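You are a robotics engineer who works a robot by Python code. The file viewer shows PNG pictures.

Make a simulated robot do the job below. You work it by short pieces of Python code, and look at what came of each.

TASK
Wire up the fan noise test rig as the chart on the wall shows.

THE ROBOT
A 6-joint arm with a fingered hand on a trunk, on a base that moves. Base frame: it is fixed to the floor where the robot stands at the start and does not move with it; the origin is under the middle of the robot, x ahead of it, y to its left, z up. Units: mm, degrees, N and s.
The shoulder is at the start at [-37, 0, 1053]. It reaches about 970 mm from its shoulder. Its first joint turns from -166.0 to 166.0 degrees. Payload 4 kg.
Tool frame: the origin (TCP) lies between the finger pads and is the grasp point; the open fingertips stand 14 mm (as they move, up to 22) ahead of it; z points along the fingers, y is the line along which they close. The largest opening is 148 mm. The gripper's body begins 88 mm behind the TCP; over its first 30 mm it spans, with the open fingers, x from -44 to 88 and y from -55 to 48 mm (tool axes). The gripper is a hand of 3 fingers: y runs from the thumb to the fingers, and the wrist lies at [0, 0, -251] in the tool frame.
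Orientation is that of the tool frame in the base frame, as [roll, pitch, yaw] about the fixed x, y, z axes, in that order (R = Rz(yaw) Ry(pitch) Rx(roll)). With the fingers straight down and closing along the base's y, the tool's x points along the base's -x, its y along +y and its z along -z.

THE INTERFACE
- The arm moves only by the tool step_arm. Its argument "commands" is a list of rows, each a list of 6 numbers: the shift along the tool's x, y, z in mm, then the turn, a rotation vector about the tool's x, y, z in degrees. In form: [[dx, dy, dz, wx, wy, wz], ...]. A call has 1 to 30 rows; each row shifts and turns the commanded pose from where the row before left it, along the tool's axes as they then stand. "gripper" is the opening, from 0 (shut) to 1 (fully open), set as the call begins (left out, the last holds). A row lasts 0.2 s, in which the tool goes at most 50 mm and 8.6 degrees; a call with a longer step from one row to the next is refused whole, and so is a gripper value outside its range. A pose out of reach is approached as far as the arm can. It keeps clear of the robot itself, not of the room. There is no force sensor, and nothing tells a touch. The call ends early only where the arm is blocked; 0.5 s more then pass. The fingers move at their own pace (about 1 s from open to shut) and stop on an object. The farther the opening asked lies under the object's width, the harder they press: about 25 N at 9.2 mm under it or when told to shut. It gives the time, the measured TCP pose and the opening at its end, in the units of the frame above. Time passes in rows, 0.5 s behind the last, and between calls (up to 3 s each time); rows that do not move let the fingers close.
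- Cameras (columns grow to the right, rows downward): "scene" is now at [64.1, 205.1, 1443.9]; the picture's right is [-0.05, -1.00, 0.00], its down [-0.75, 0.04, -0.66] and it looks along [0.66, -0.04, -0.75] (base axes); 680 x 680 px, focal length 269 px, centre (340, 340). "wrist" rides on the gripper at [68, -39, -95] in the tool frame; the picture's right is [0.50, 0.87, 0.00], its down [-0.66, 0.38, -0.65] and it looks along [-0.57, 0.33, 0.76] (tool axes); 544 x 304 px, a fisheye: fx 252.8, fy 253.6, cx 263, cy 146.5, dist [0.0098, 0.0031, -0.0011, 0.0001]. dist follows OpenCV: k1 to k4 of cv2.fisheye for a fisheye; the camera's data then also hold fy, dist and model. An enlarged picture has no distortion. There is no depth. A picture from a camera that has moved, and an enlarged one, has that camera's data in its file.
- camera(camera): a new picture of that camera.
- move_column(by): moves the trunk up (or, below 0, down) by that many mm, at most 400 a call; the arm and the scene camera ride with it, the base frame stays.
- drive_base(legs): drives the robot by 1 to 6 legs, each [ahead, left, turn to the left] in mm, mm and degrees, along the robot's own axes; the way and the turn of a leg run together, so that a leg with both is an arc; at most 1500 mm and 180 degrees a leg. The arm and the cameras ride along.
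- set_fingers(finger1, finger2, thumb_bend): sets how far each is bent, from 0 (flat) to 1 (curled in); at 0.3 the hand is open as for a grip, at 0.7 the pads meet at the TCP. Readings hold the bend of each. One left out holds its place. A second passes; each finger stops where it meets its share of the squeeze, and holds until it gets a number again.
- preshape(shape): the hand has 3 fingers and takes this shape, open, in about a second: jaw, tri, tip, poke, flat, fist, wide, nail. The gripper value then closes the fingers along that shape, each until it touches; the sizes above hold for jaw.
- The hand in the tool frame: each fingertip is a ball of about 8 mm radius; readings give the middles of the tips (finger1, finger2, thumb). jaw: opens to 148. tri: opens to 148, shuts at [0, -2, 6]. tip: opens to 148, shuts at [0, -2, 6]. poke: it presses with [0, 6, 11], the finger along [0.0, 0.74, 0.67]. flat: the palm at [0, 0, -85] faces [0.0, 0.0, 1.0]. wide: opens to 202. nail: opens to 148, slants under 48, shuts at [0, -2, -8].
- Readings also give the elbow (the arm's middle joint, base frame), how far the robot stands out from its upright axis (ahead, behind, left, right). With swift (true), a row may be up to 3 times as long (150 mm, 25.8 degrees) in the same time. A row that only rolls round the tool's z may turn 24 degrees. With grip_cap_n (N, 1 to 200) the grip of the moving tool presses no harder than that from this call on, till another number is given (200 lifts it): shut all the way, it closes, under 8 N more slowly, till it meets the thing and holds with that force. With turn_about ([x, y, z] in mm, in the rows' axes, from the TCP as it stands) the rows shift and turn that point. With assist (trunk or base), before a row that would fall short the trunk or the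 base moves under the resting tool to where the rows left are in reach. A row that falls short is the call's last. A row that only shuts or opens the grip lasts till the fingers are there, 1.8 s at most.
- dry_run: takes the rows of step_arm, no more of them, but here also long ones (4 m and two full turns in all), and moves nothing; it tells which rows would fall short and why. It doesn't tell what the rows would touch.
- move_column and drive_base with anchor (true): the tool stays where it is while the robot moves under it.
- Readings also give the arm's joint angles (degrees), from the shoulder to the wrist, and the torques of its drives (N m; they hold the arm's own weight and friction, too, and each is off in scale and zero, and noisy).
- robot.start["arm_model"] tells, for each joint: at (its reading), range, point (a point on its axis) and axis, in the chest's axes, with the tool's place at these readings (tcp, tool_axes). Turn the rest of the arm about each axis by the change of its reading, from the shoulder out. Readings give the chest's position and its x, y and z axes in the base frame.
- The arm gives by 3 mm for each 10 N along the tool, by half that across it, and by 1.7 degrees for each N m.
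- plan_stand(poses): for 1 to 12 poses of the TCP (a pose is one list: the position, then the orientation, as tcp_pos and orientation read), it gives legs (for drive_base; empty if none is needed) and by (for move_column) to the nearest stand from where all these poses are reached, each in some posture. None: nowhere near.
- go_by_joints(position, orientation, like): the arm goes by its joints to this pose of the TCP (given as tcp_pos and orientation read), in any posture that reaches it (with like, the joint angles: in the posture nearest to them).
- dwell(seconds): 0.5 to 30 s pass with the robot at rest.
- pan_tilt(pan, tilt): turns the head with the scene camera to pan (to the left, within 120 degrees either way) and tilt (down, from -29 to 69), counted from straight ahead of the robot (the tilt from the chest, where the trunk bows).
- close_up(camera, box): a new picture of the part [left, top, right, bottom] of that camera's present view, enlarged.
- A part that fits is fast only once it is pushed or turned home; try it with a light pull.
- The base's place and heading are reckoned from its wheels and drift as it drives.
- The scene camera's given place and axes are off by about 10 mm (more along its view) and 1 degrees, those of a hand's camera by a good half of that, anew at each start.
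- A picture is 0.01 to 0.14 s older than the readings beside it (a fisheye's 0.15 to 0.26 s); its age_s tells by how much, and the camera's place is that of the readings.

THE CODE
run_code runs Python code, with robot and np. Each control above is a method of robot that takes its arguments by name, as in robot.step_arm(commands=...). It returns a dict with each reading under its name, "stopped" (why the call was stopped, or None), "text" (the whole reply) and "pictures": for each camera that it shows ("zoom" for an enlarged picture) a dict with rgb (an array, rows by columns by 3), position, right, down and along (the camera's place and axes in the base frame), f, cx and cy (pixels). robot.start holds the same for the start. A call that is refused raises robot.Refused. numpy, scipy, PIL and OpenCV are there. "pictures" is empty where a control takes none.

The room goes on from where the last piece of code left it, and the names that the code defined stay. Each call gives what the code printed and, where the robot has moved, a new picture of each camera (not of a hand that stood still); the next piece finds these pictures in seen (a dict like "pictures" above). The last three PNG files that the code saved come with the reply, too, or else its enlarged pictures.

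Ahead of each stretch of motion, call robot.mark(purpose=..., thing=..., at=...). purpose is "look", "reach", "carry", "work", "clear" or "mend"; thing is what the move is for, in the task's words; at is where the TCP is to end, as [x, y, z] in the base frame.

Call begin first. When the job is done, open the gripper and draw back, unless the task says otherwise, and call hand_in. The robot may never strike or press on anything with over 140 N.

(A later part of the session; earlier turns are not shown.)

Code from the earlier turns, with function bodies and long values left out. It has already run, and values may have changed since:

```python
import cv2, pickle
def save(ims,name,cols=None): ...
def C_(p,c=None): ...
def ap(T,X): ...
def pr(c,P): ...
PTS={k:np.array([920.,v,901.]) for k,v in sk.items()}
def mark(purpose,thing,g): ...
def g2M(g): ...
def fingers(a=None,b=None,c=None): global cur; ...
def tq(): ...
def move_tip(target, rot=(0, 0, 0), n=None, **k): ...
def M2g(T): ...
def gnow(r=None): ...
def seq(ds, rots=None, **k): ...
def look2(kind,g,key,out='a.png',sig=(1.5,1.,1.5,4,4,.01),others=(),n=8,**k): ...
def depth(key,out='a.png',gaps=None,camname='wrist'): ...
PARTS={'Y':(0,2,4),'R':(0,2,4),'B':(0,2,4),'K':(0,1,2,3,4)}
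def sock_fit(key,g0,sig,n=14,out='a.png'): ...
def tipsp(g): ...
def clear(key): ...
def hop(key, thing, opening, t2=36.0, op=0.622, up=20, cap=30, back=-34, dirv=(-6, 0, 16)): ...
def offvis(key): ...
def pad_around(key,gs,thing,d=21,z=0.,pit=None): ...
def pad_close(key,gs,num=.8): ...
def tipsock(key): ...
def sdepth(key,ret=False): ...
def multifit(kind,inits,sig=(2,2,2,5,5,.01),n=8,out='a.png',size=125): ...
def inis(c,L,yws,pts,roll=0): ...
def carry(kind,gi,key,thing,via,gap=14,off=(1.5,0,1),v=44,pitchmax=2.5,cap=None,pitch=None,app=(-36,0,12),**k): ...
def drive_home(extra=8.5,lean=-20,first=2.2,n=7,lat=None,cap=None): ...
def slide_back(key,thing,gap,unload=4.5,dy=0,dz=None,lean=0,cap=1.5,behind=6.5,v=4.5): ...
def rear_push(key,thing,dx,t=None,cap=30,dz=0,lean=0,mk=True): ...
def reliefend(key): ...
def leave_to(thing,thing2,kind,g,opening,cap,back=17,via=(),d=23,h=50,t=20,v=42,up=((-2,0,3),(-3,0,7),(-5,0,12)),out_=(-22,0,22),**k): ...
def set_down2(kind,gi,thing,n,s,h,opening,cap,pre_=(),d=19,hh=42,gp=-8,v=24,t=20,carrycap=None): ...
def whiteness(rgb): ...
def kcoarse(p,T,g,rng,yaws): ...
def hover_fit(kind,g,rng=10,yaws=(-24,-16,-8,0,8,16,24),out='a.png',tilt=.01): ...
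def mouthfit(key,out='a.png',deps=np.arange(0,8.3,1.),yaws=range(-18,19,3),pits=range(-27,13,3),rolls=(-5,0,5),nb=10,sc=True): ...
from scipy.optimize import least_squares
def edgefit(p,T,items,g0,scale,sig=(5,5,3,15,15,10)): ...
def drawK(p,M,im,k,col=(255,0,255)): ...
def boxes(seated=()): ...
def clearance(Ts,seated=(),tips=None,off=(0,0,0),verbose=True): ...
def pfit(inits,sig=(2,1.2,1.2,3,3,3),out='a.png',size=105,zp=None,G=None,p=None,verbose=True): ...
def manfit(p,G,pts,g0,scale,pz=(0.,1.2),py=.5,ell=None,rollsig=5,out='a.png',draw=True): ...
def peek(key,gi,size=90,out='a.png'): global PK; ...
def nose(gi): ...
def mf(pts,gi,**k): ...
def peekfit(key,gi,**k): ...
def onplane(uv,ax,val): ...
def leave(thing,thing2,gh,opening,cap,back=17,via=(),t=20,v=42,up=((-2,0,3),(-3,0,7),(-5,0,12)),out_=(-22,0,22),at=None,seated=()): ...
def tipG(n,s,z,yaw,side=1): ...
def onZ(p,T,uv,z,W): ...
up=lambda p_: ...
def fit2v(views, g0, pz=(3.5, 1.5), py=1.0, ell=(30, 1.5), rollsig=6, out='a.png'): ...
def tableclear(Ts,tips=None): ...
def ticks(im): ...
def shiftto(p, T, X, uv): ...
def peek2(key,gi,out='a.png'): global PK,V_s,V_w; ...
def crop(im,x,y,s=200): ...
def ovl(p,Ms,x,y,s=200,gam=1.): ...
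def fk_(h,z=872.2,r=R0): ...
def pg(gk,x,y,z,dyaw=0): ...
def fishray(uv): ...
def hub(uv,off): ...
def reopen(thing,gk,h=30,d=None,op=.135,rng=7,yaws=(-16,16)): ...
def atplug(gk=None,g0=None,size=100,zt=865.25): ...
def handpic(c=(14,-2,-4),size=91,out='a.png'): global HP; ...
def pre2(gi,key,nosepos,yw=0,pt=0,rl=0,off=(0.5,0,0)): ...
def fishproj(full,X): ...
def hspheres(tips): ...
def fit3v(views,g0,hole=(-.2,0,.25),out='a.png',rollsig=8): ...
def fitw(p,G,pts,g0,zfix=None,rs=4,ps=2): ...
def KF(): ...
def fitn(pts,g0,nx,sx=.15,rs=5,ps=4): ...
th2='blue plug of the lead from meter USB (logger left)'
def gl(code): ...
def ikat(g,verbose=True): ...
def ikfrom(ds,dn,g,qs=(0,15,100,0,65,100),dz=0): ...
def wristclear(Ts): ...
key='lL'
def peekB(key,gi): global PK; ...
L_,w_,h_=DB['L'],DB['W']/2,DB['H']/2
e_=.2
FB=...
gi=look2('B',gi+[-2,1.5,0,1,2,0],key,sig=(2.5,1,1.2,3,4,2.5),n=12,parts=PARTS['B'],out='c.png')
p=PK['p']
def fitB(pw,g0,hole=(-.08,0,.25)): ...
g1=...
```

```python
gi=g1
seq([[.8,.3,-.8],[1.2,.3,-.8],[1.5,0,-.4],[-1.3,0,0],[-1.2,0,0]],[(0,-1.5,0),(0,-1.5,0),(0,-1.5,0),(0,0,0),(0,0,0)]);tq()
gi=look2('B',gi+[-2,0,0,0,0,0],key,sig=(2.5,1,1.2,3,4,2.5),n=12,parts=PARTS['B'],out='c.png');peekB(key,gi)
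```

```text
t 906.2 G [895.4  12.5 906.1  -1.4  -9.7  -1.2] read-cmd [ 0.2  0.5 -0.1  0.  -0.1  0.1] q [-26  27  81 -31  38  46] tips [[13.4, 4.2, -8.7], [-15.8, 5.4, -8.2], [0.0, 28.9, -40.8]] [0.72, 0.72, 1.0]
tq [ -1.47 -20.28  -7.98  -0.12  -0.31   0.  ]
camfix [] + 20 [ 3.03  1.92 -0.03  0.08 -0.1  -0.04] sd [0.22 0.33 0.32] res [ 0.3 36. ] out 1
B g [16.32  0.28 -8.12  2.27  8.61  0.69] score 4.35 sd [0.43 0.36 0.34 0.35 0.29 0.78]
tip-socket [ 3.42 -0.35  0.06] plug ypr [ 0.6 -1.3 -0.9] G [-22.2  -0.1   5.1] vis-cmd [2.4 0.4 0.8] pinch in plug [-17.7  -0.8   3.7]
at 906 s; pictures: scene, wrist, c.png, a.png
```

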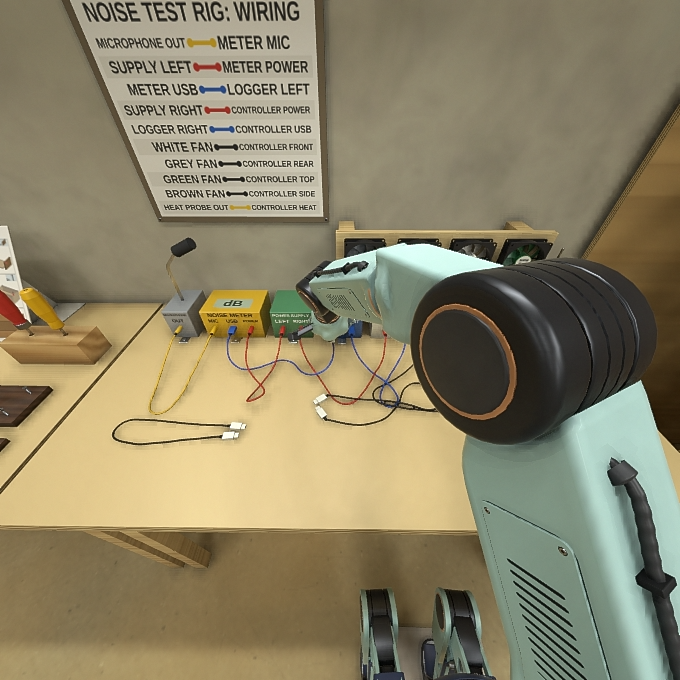

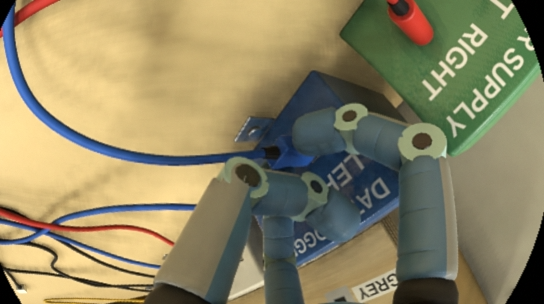

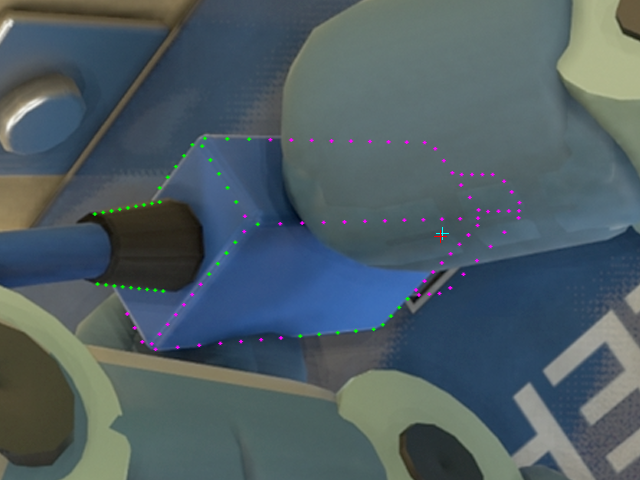

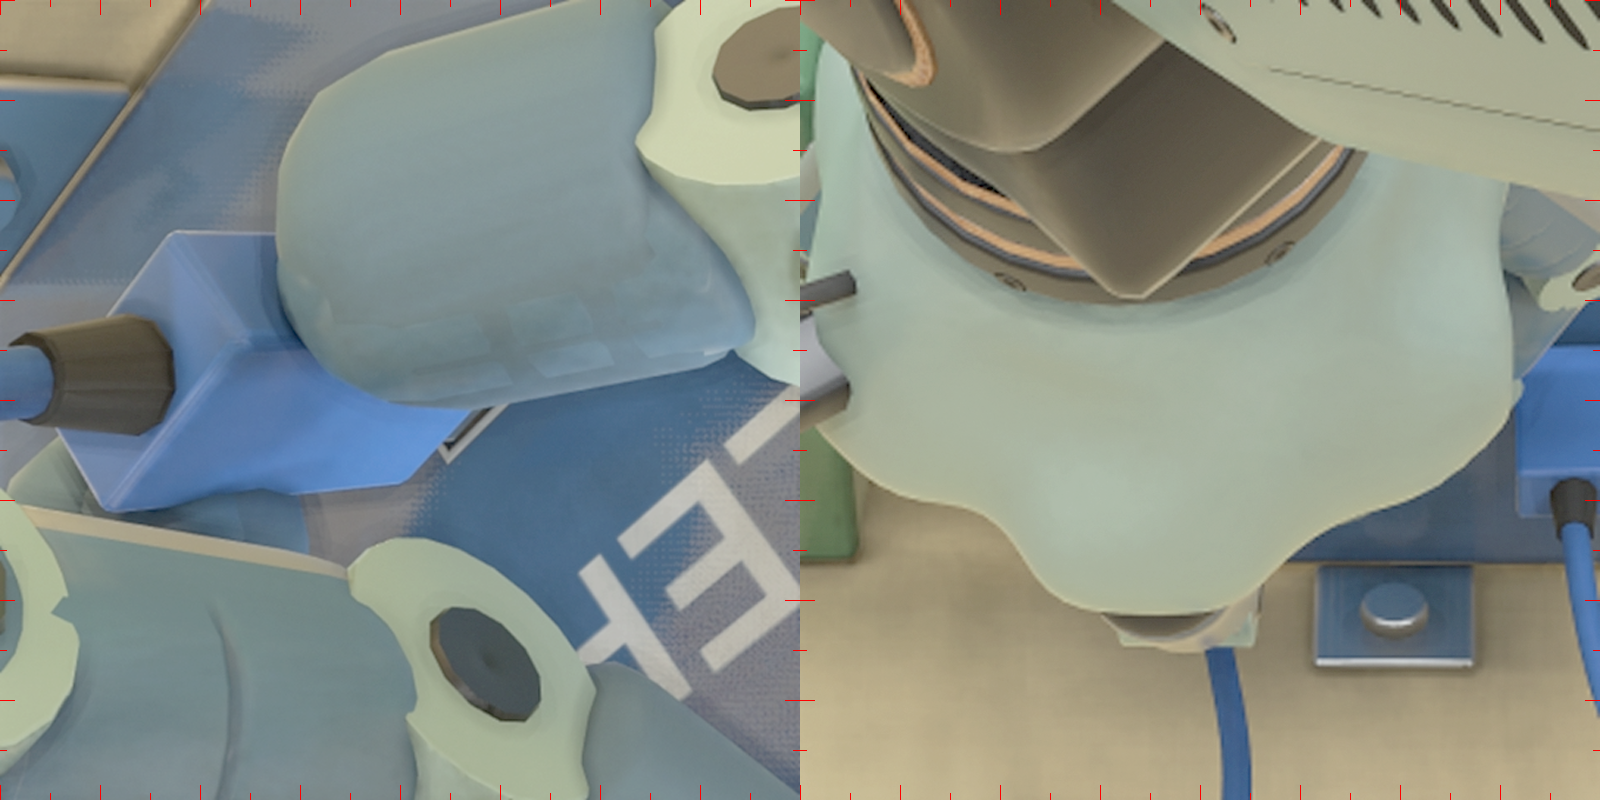

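```python
hop(key,th2,.185);gs=sock_fit(key,np.array([-5,0,0,0,-6,0.]),(1.5,1.,1.5,4,6,4),n=10)
```

```text
t 908.3 G [885.6  12.4 921.2   0.   -0.    0. ] read-cmd [-1.2 -0.5  0.4  0.  -0.2 -0. ] q [-27  21  91 -41  31  55] tips [[18.6, 11.5, -8.4], [-19.9, 10.5, -8.5], [0.0, -21.4, -8.2]] [0.68, 0.68, 0.56]
t 909.6 G [885.6  12.4 921.2   0.   -0.    0. ] read-cmd [-1.2 -0.6  0.1  0.   0.  -0.1] q [-27  21  90 -41  31  55] tips [[15.8, 8.7, 2.3], [-15.5, 8.9, 3.4], [-0.3, 26.0, -36.8]] [0.66, 0.65, 0.98]
tips in G [[0.3, 15.8, 4.2], [1.1, -15.5, 3.4], [-8.7, -0.3, 46.0]]
camfix [] + 21 [ 3.11 -0.46  0.43 -0.02  0.05 -0.01] sd [0.22 0.25 0.35] res [0.2 1.3] out 0
B g [ -8.35   0.18  -2.21   3.05 -16.53  -2.79] score 6.87 sd [0.32 0.15 0.17 0.26 0.33 0.52]
pin end [0.6 0.7 0.4] tips [[-32.9, 14.2, 24.2], [-32.1, -17.1, 23.5]] in plug [[-15.3, 13.7, 32.8], [-16.3, -17.5, 30.8]]
at 910 s; pictures: scene, wrist, a.png
```

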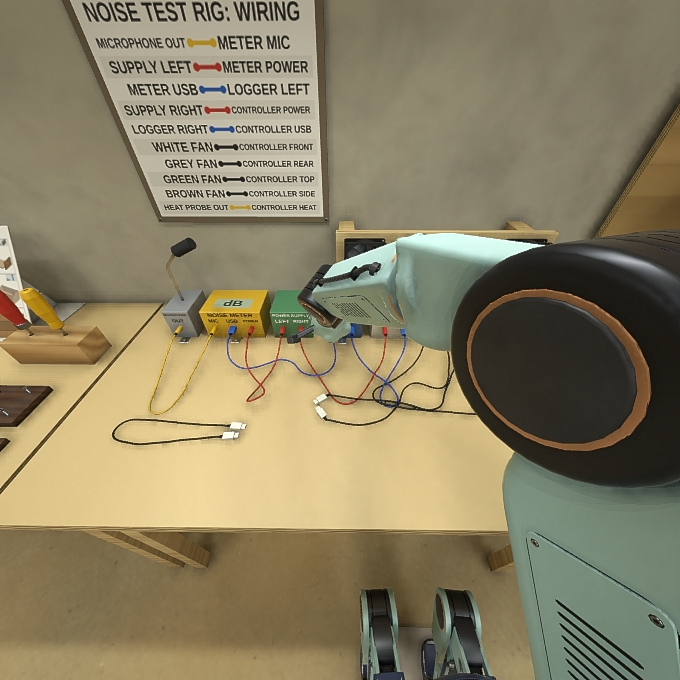

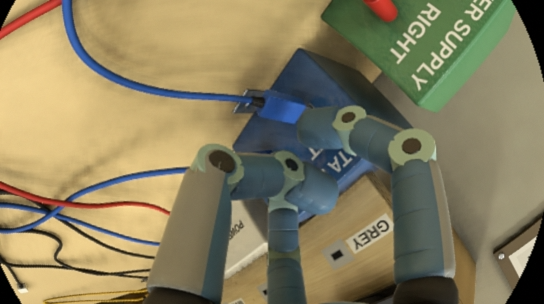

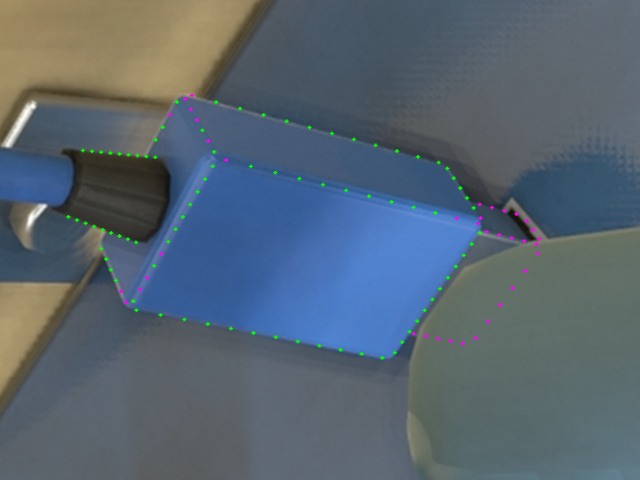

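```python
fingers(.608,1.0,.608);gs=pad_around(key,gs,th2)
```

```text
t 910.5 G [885.3  12.2 921.2   0.   -0.   -0. ] read-cmd [-0.8 -0.4  0.1  0.   0.  -0.1] q [-27  21  90 -41  31  55] tips [[21.7, 12.8, 6.1], [-22.8, 14.3, 6.5], [0.1, 29.0, -38.7]] [0.6, 0.6, 1.0]
tips in G [[5.9, 21.7, 3.5], [7.3, -22.8, 4.1], [-7.4, 0.1, 49.3]]
sim ok True n 5 end [-28.  22.  99. -76.  23.  88.   0.] min [-28.  20.  90. -76.  23.  55.   0.] max [-27.  22.  99. -41.  31.  88.   0.] min|J6| 23.0 maxstep [ 1.  1.  4. 15.  3. 14.]
t 912.0 G [887.7  12.6 891.7   2.1  -8.5  -2. ] read-cmd [ 0.3 -0.6 -2.4 -0.2  0.  -0.2] q [-28  22  99 -76  24  88] tips [[21.7, 12.8, 6.1], [-22.8, 14.3, 6.5], [0.1, 29.0, -38.7]] [0.6, 0.6, 1.0]
tq [ -1.3  -18.5   -7.15  -0.24  -0.03   0.06]
camfix [] + 30 [ 2.6   1.37  0.48 -0.04 -0.02 -0.09] sd [0.14 0.29 0.33] res [0.3 1.1] out 0
B g [ -7.46   0.04  -2.64   4.35 -18.65  -3.33] score 7.38 sd [0.36 0.18 0.07 0.27 0.2  0.38]
pin end [1.3 0.7 0.3] tips [[-24.9, 21.5, -5.8], [-22.4, -22.9, -3.3]] in plug [[-15.9, 22.6, 3.4], [-16.0, -22.0, 3.4]]
at 912 s; pictures: scene, wrist, a.png
```

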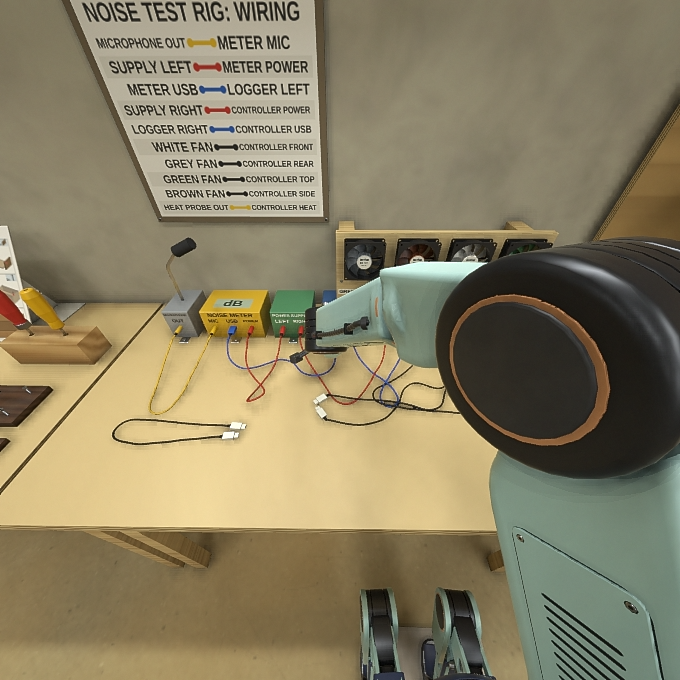

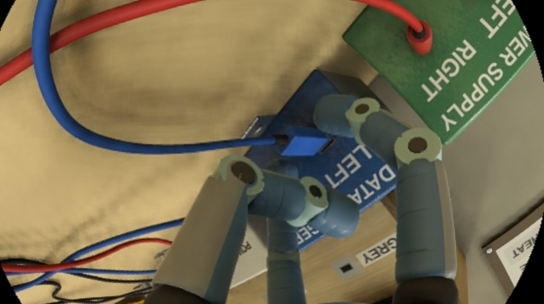

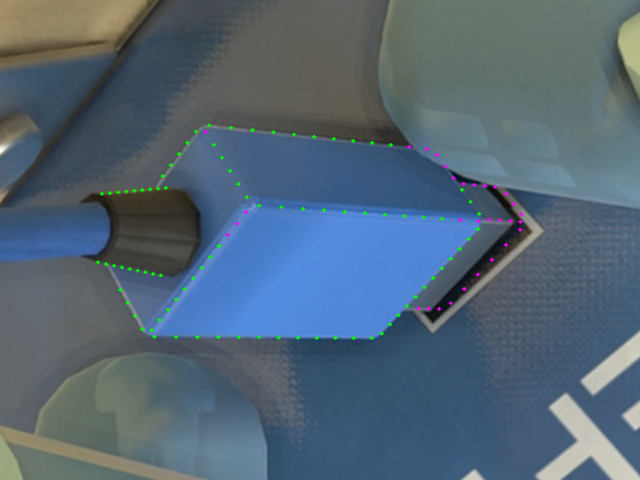

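```python
gi=pad_close(key,gs)
```

```text
t 913.2 G [887.7  12.6 891.7   2.1  -8.5  -2. ] read-cmd [ 0.3 -0.6 -2.4 -0.3  0.  -0.2] q [-28  22  99 -76  24  88] tips [[13.1, 1.3, 1.3], [-13.7, 2.6, 1.3], [0.4, 28.3, -40.1]] [0.7, 0.69, 1.0]
tips in G [[-6.3, 13.1, 0.6], [-5.2, -13.7, 1.4], [-8.8, 0.4, 50.0]]
t 913.5 G [887.7  12.6 891.7   2.1  -8.5  -2. ] read-cmd [ 0.3 -0.6 -2.4 -0.3  0.  -0.2] q [-28  22  99 -76  24  88] tips [[13.1, 1.3, 1.3], [-13.7, 2.6, 1.3], [-0.1, 28.6, -41.7]] [0.7, 0.69, 1.0]
tq [ -1.54 -18.78  -6.97  -0.28   0.     0.05]
camfix [] + 26 [ 2.75  1.33  0.14 -0.01 -0.05 -0.09] sd [0.15 0.3  0.35] res [0.3 1. ] out 0
B g [19.52 -1.4  -0.85  3.78 -3.97  1.38] score 5.0 sd [0.72 0.51 0.34 0.45 0.38 0.76]
tip-socket [-2.04 -0.57 -5.77] plug ypr [  5.8 -12.4  -1.4] G [-29.4  -0.6  -9.6] vis-cmd [ 2.9 -0.2  0.5] pinch in plug [-24.9   2.9   3.5]
[[-24.6, 16.2, 2.8], [-25.3, -10.5, 4.3]]
at 914 s; pictures: scene, wrist, a.png
```

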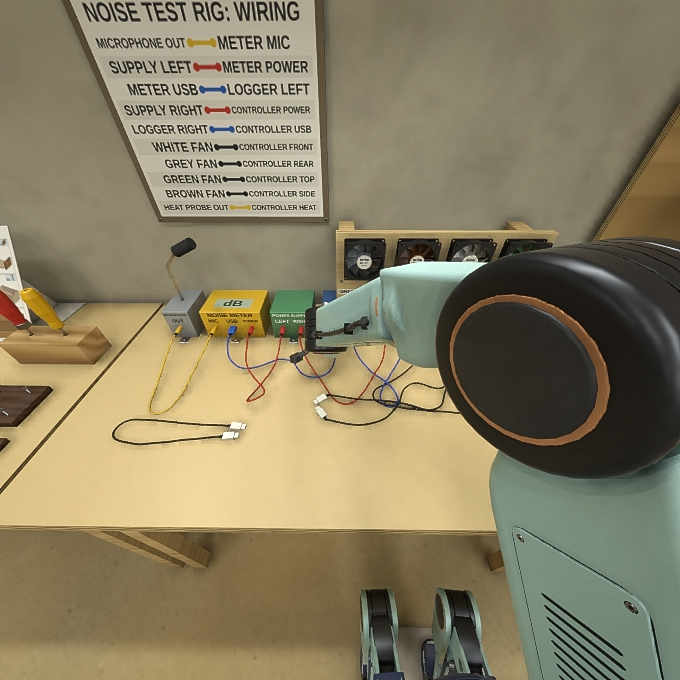

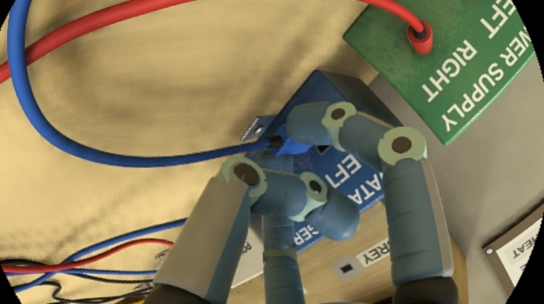

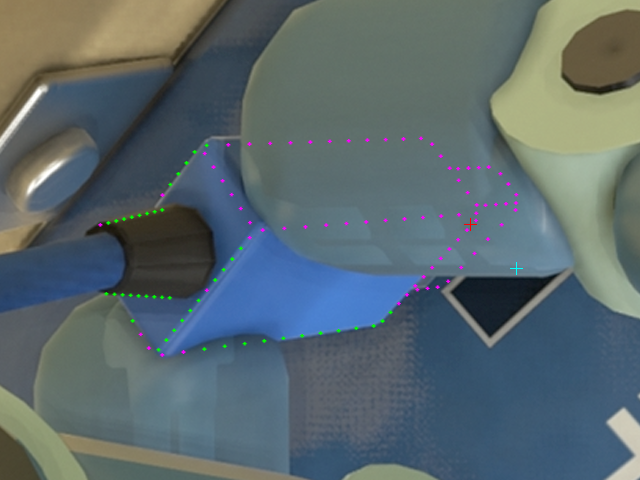

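```python
g1=look2('B',gi+[-3.5,2.2,1,0,0,0],key,sig=(1.2,.8,1,3,4,3),n=8,parts=PARTS['B'],out='c.png');peekB(key,g1)
```

```text
camfix [] + 26 [ 2.75  1.33  0.14 -0.01 -0.05 -0.09] sd [0.15 0.3  0.35] res [0.3 1. ] out 0
B g [17.29 -0.06  0.    2.87 -3.07  1.96] score 4.63 sd [0.66 0.46 0.31 0.46 0.39 0.75]
tip-socket [-4.36  0.6  -5.43] plug ypr [  4.9 -11.5  -0.7] G [-29.4  -0.6  -9.6] vis-cmd [ 2.9 -0.2  0.5] pinch in plug [-22.9   1.    2.2]
at 914 s; pictures: c.png, a.png
```

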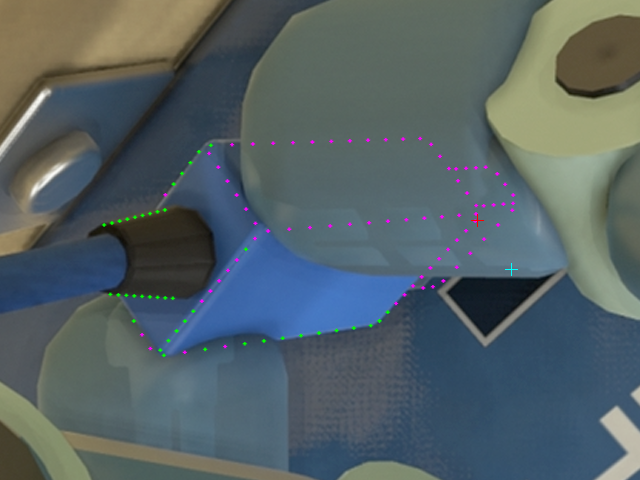

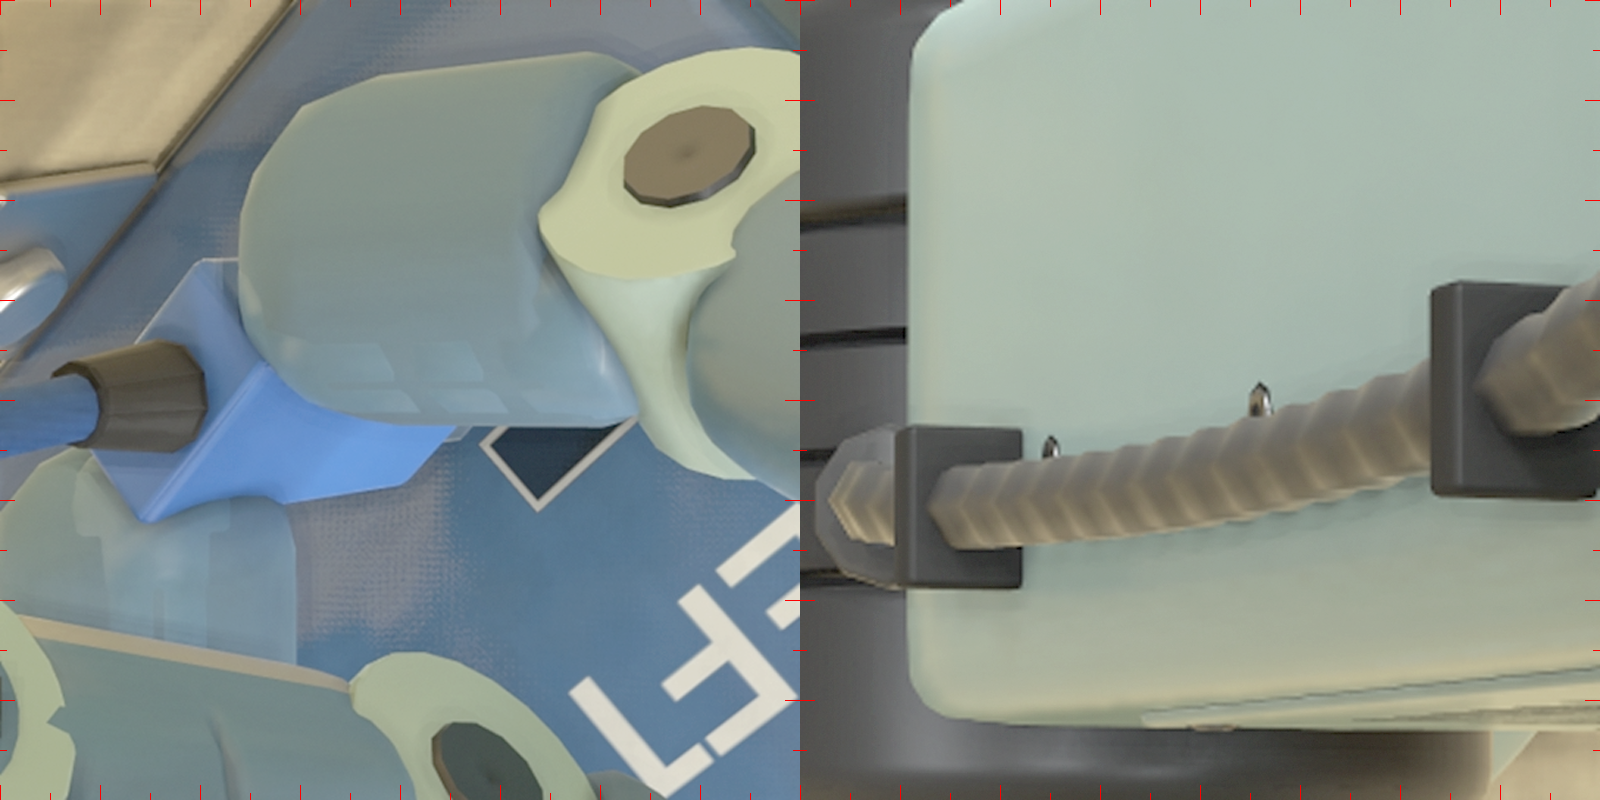

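```python
gi=g1;mark('work',th2,gnow()+[14,0,11,0,0,0])
move_tip([-3.3,0,0],(.7,9.5,-4.9),n=3)
gi=look2('B',gi,key,sig=(1,.7,.8,2,2.5,1.5),n=6,parts=PARTS['B'],out='c.png');clear(key);peekB(key,gi);p=PK['p'];save(cv2.resize((255*(up(p)[340:500,300:660]/255.)**.7).astype('u1'),None,fx=4,fy=4,interpolation=cv2.INTER_CUBIC),'b.png')
```

```text
move [0.71 1.58 9.62]
t 914.7 G [888.4  14.2 901.3  -2.8   1.   -1.3] read-cmd [ 0.5  2.2 -0.8 -0.1  0.2  0. ] q [-28  24  88 -43  34  60] tips [[12.7, 2.6, 0.9], [-13.7, 2.6, 1.3], [-0.1, 28.6, -41.7]] [0.7, 0.69, 1.0]
camfix [] + 24 [ 1.39  0.77  0.74 -0.   -0.29 -0.06] sd [0.21 0.32 0.38] res [0.3 1. ] out 0
B g [18.05 -0.6   0.14  2.37 -3.54  3.26] score 4.53 sd [0.6  0.44 0.28 0.46 0.4  0.68]
tip-socket [-2.8   0.87 -0.21] plug ypr [-0.4 -2.7  2. ] G [-28.9   2.4  -0.5] vis-cmd [2.7 1.3 0.1] pinch in plug [-23.2   1.2   2.8]
face clearance 22.2 4 [-32.7  32.1  16.8]
at 915 s; pictures: scene, wrist, c.png, a.png, b.png
```

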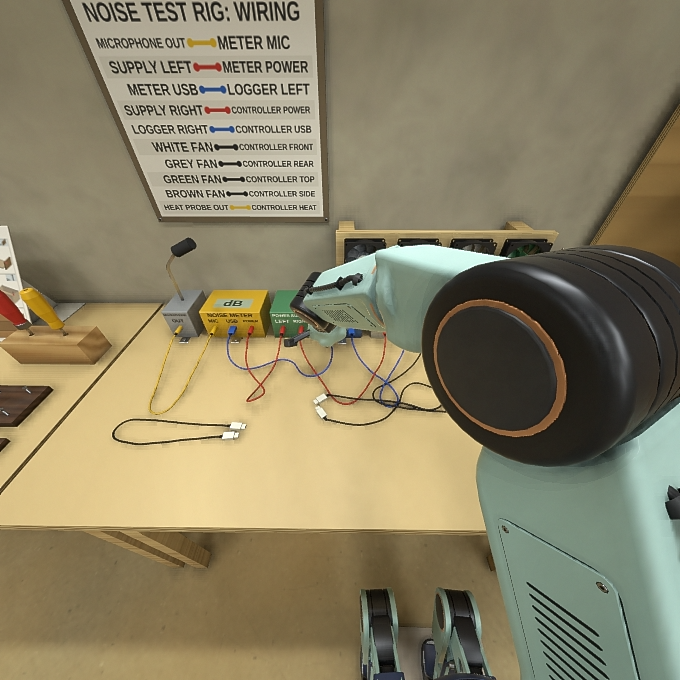

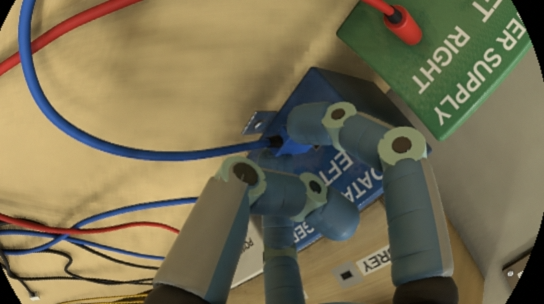

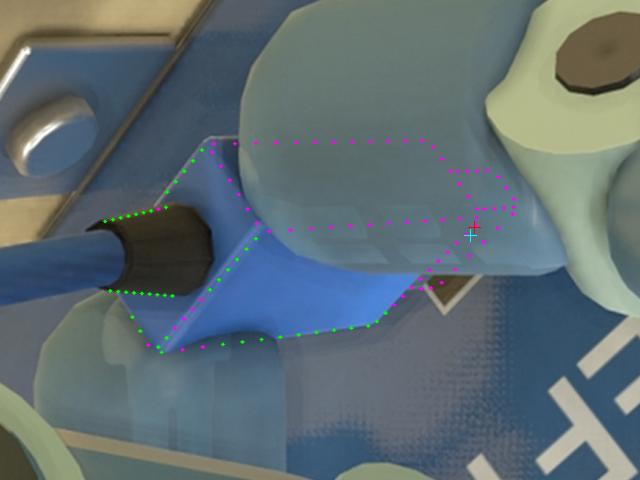

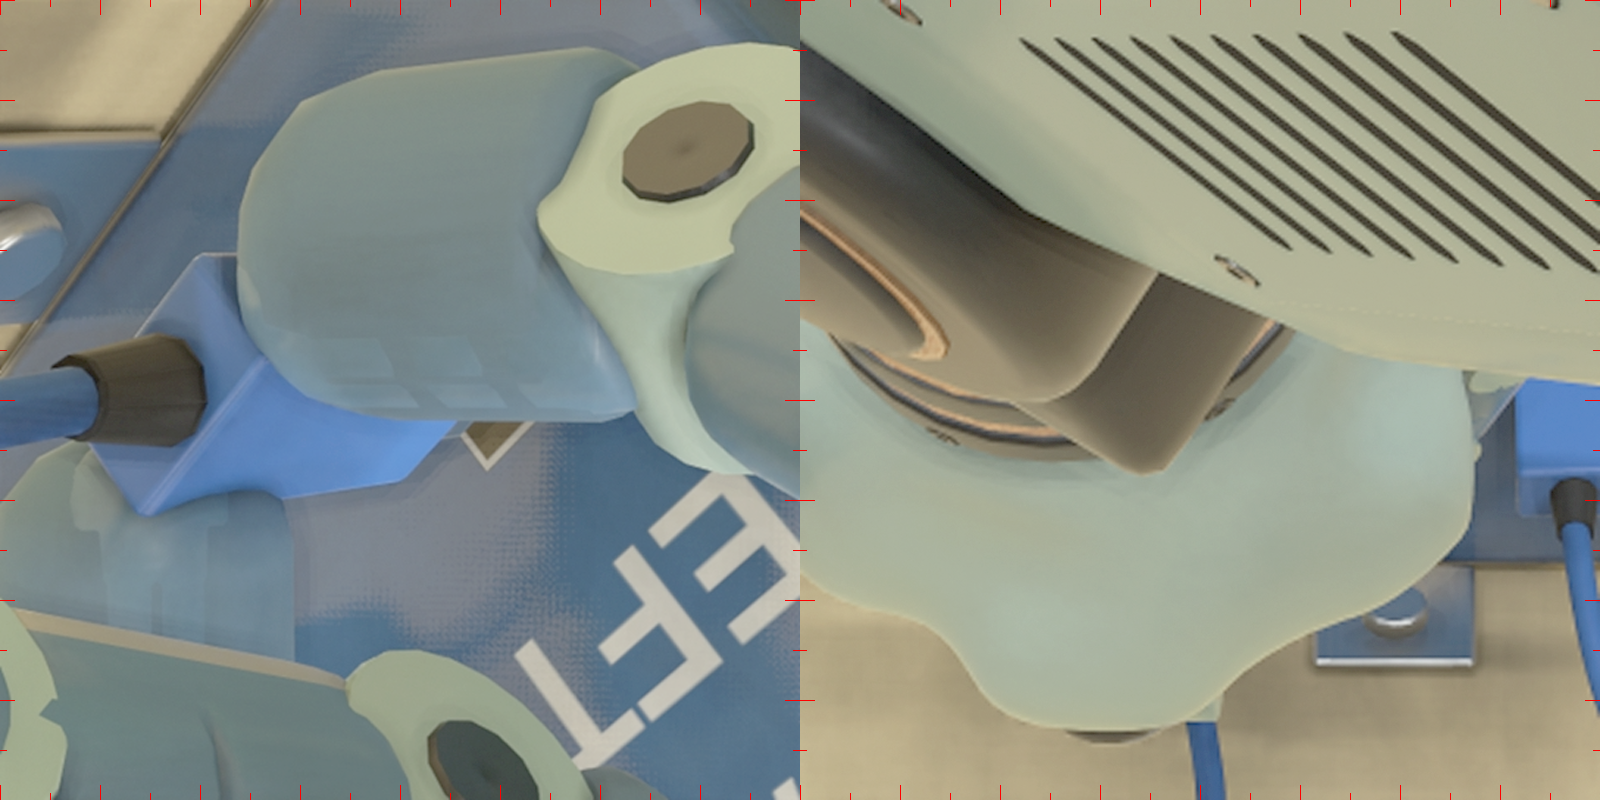

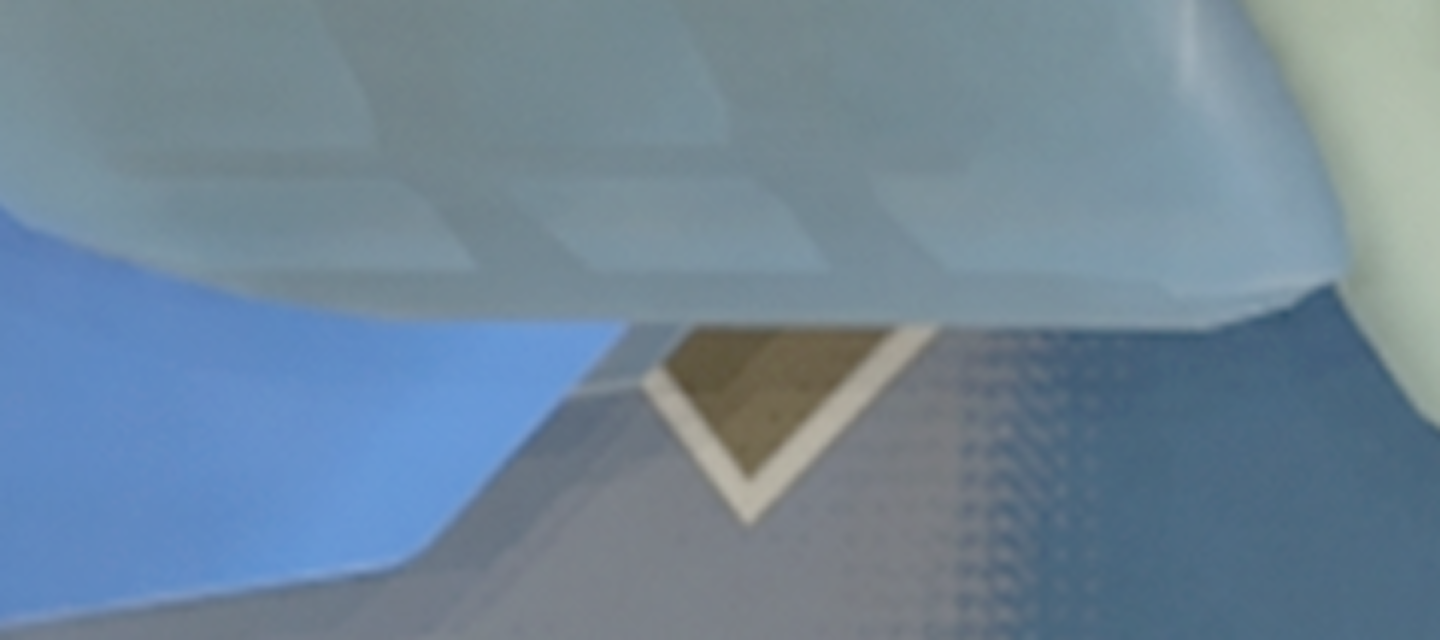

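```python
for x_ in(-3,-4,-5):print(onplane((461.5,436),0,x_))
seq([[1.2,-1.1,.3],[1.5,0,0],[2,0,0],[2.3,0,0],[2.5,0,.1]],[(-1.2,0,0),(0,0,0),(0,0,0),(0,0,0),(0,0,0)]);tq()
gi=look2('B',gi+[-2,0,0,0,0,0],key,sig=(2,1,1.2,3,4,2.5),n=10,parts=PARTS['B'],out='c.png');peekB(key,gi);p=PK['p'];save(cv2.resize((255*(up(p)[340:500,300:660]/255.)**.7).astype('u1'),None,fx=4,fy=4,interpolation=cv2.INTER_CUBIC),'b.png')
```

```text
[-3.   -5.44  1.15]
[-4.   -4.81  1.53]
[-5.   -4.19  1.9 ]
t 916.1 G [897.9  13.1 901.7  -2.8   0.9  -2.5] read-cmd [-0.4  1.9 -0.8 -0.1  0.3  0.2] q [-28  25  86 -43  35  58] tips [[12.1, 2.6, -0.1], [-13.6, 1.3, 1.5], [0.3, 27.8, -39.5]] [0.7, 0.7, 1.0]
tq [ -0.73 -20.34  -8.43  -0.71  -0.81   0.08]
camfix [] + 21 [ 1.47  0.28  1.03 -0.06 -0.02  0.01] sd [0.22 0.31 0.34] res [0.3 1. ] out 0
B g [16.65 -1.11 -0.    1.23 -3.51  3.92] score 4.58 sd [0.66 0.52 0.34 0.54 0.47 0.68]
tip-socket [ 3.45 -0.8   0.09] plug ypr [-1.7 -2.4  1.5] G [-21.2   1.4   0. ] vis-cmd [0.9 1.4 0.2] pinch in plug [-22.6   1.    2.8]
at 916 s; pictures: scene, wrist, c.png, a.png, b.png
```

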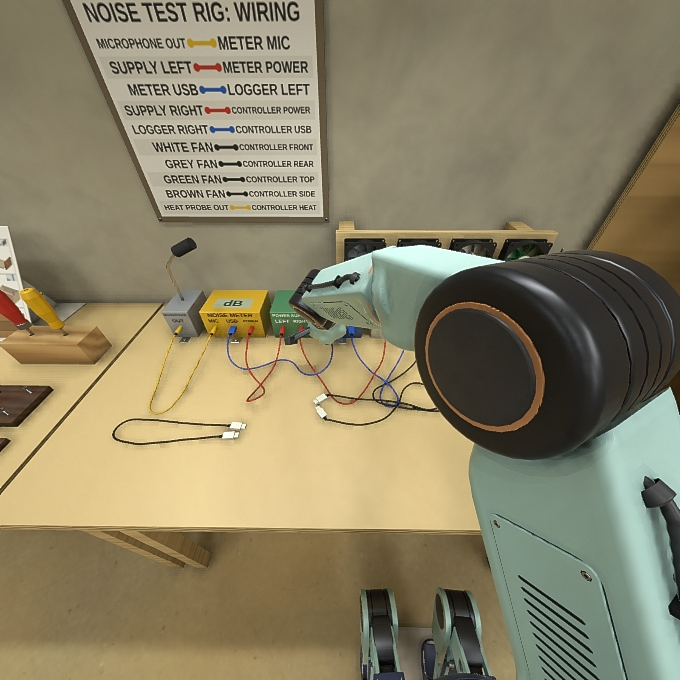

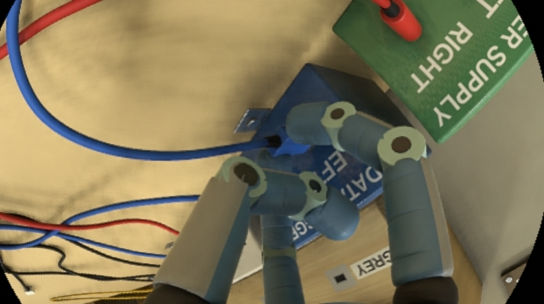

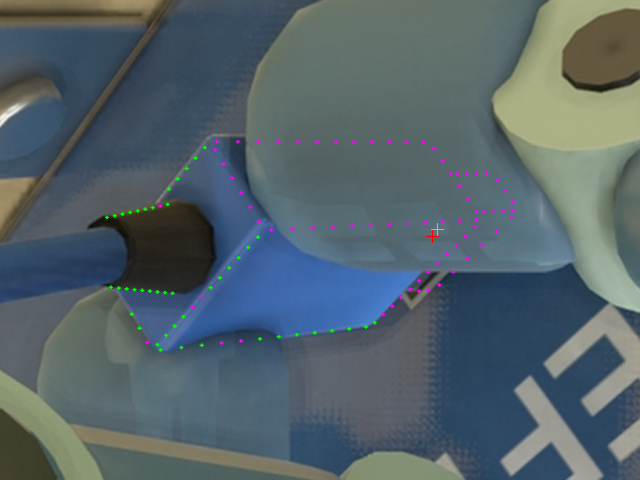

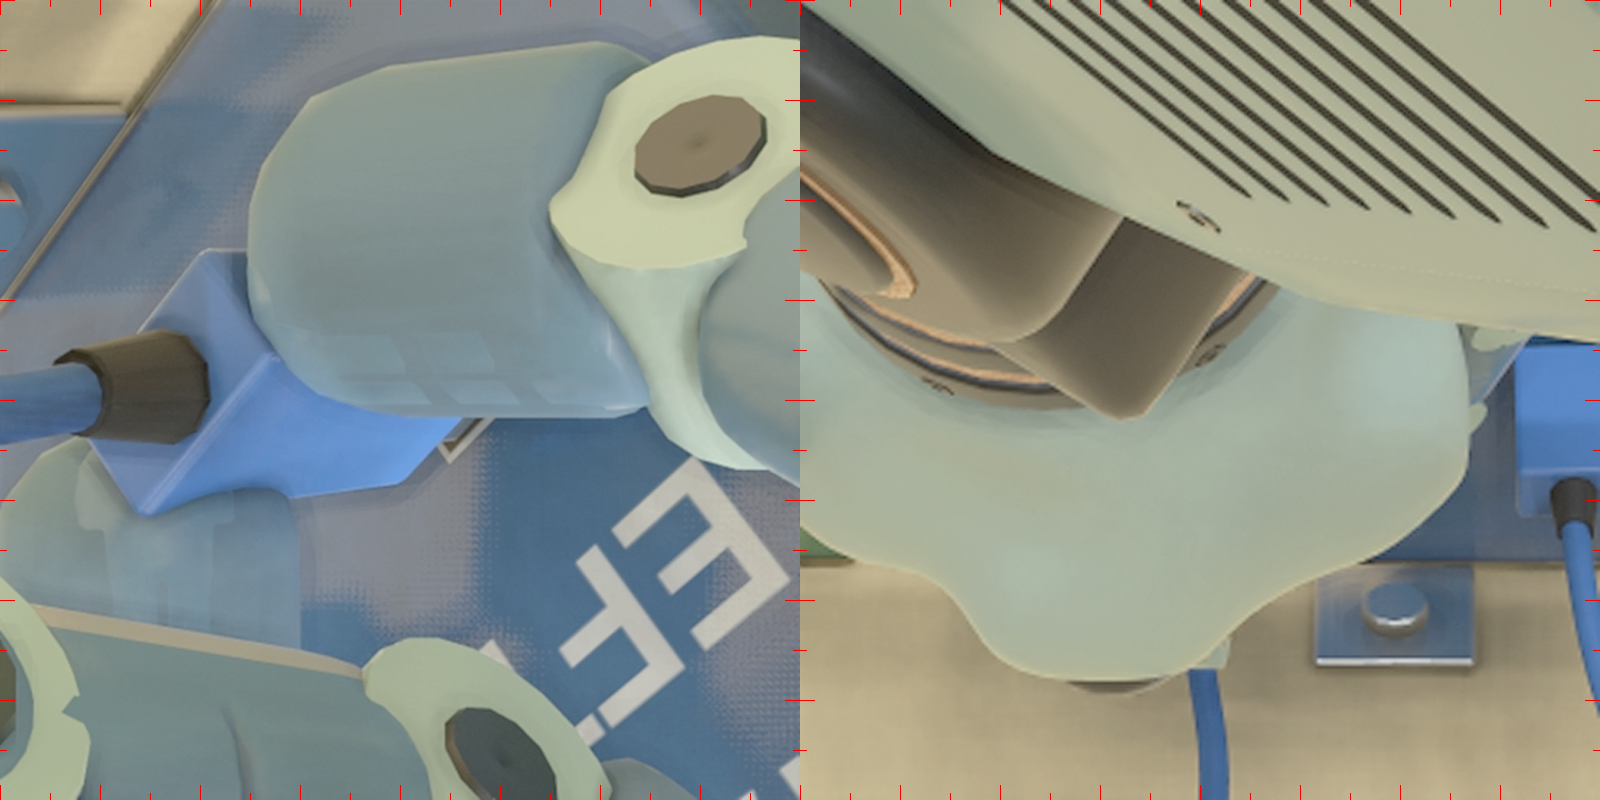

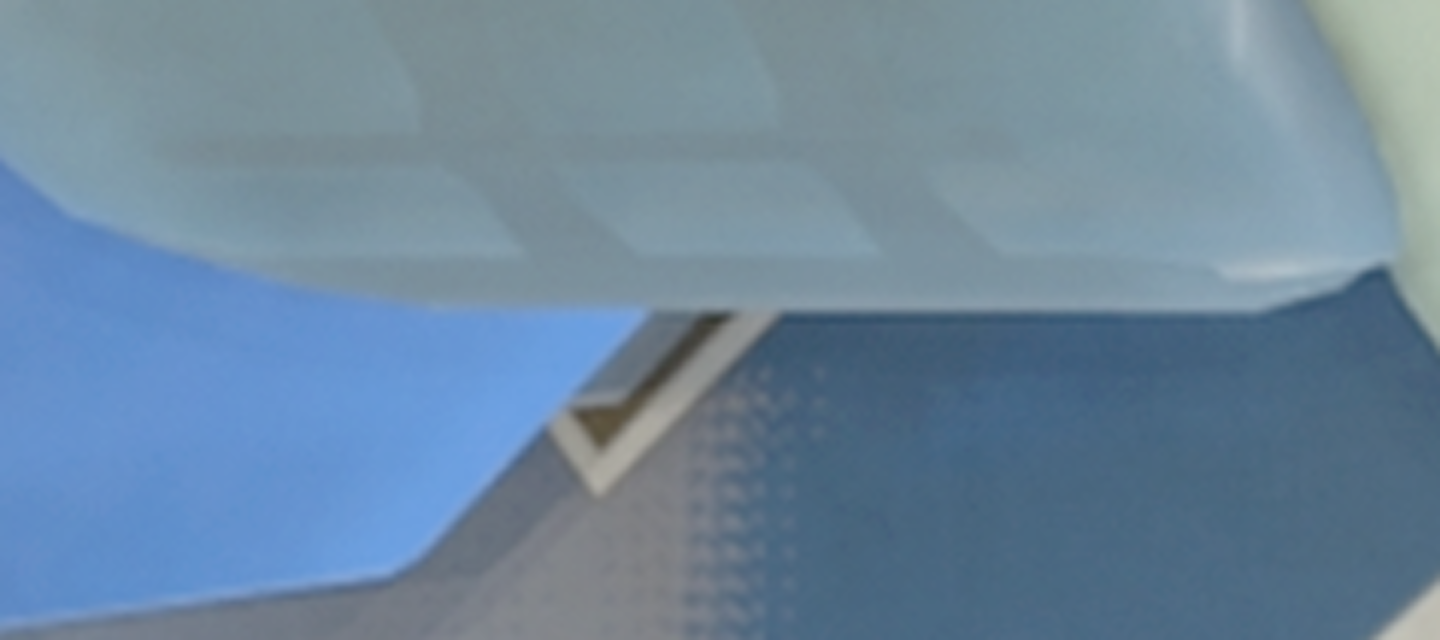

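```python
seq([[2,-.6,.5],[2.4,-.3,.4],[2.4,0,.2],[2.4,0,.15]],[(-.5,0,0),(0,-.5,0),(0,-1,0),(0,-1,0)]);tq()
gc=depth(key);clear(key)
```

```text
t 917.5 G [907.1  12.2 903.   -2.9  -1.6  -2.9] read-cmd [-4.3  1.8  0.5 -0.  -0.1 -0.1] q [-28  26  86 -49  34  63] tips [[12.8, -1.2, -0.8], [-14.2, -1.0, -0.8], [0.0, 28.6, -41.6]] [0.71, 0.71, 1.0]
tq [  1.84 -20.35 -10.53  -1.39  -0.89   0.01]
lL gap 1.39 on axis 1.51 g [-1.4 -0.3  0.3  2.6 -1.7 -0. ] score 4.9 G [-14.1   0.4   2.3] tips [[-23.0, 13.7, 2.4], [-24.2, -13.2, 3.7]] nlab 22
face clearance 12.2 4 [-22.7  30.8  17.8]
at 917 s; pictures: scene, wrist, a.png
```

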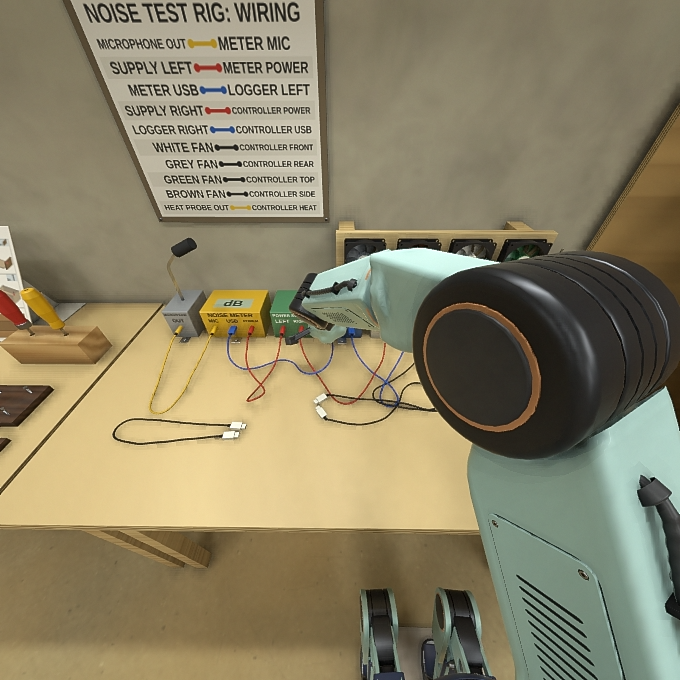

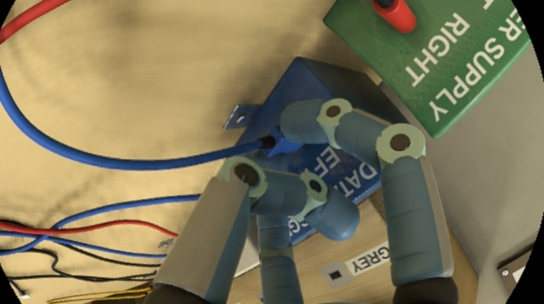

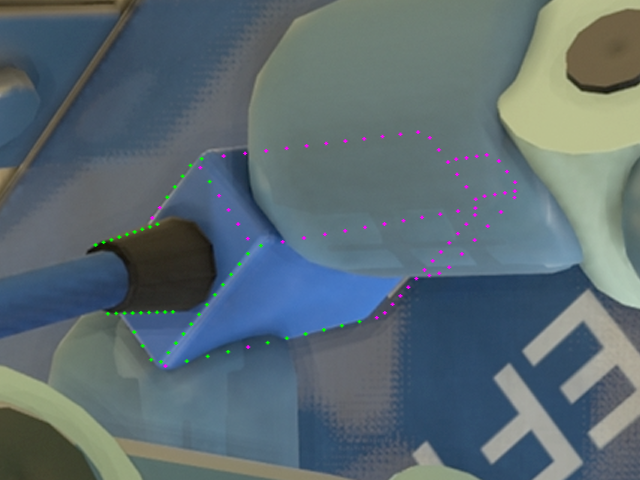

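```python
seq([[2.3,.2,0],[2.3,.1,.1],[2.2,0,.1]],[(0,-1,0)]*3);tq()
gc=depth(key);clear(key)
```

```text
t 918.5 G [913.9  12.5 903.2  -2.9  -4.6  -2.7] read-cmd [-5.   1.   0.6  0.   0.1 -0.2] q [-28  26  88 -55  32  70] tips [[12.9, -3.2, -1.8], [-13.5, -2.2, -0.8], [0.0, 28.6, -41.6]] [0.72, 0.71, 1.0]
tq [  1.73 -21.34 -11.    -1.56  -1.02   0.1 ]
lL gap -2.33 on axis -2.28 g [ 2.3 -0.3  0.4  3.2 -1.9 -0.4] score 5.1 G [-8.7  0.2  2.9] tips [[-19.7, 13.7, 1.8], [-19.7, -12.7, 3.0]] nlab 22
face clearance 9.6 3 [-20.1  25.6  12.5]
at 919 s; pictures: scene, wrist, a.png
```

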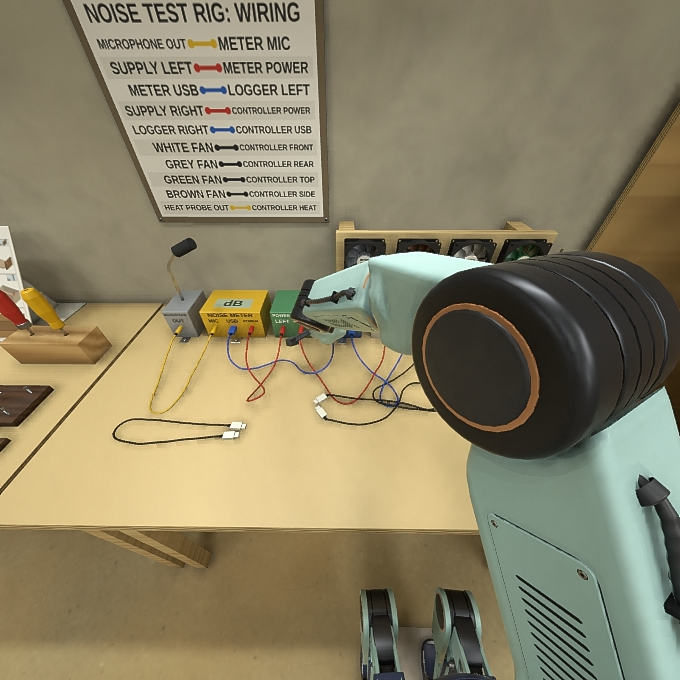

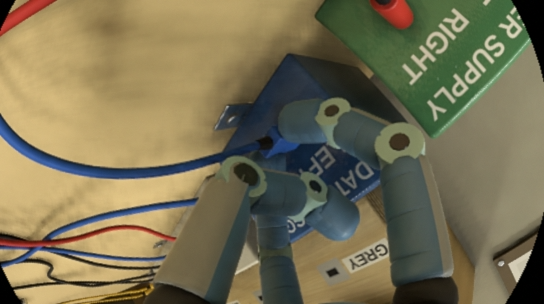

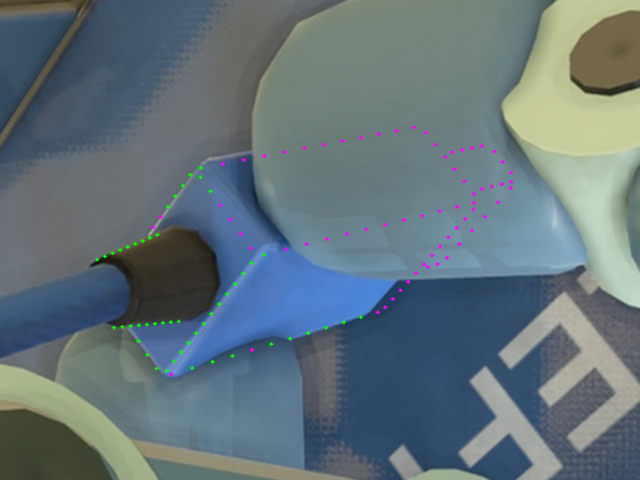

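```python
seq([[1.6,.2,0],[1.6,.1,.1]],[(0,-.7,0)]*2);tq()
gc=depth(key);clear(key)
```

```text
t 919.4 G [917.1  12.8 903.3  -2.9  -6.   -2.7] read-cmd [-5.   0.7  1.8  0.   0.  -0. ] q [-28  26  88 -59  31  74] tips [[12.5, -2.8, -2.1], [-14.0, -4.3, -2.4], [0.0, 28.6, -41.6]] [0.72, 0.71, 1.0]
tq [  1.3  -21.17 -12.29  -1.71  -1.27   0.12]
lL gap -2.44 on axis -2.32 g [ 2.4 -0.3  0.3  4.  -2.3 -0.6] score 4.8 G [-5.8  0.2  3.3] tips [[-16.7, 13.3, 2.4], [-19.5, -13.1, 2.9]] nlab 23
face clearance 6.8 2 [-17.1  20.7   9.1]
at 919 s; pictures: scene, wrist, a.png
```

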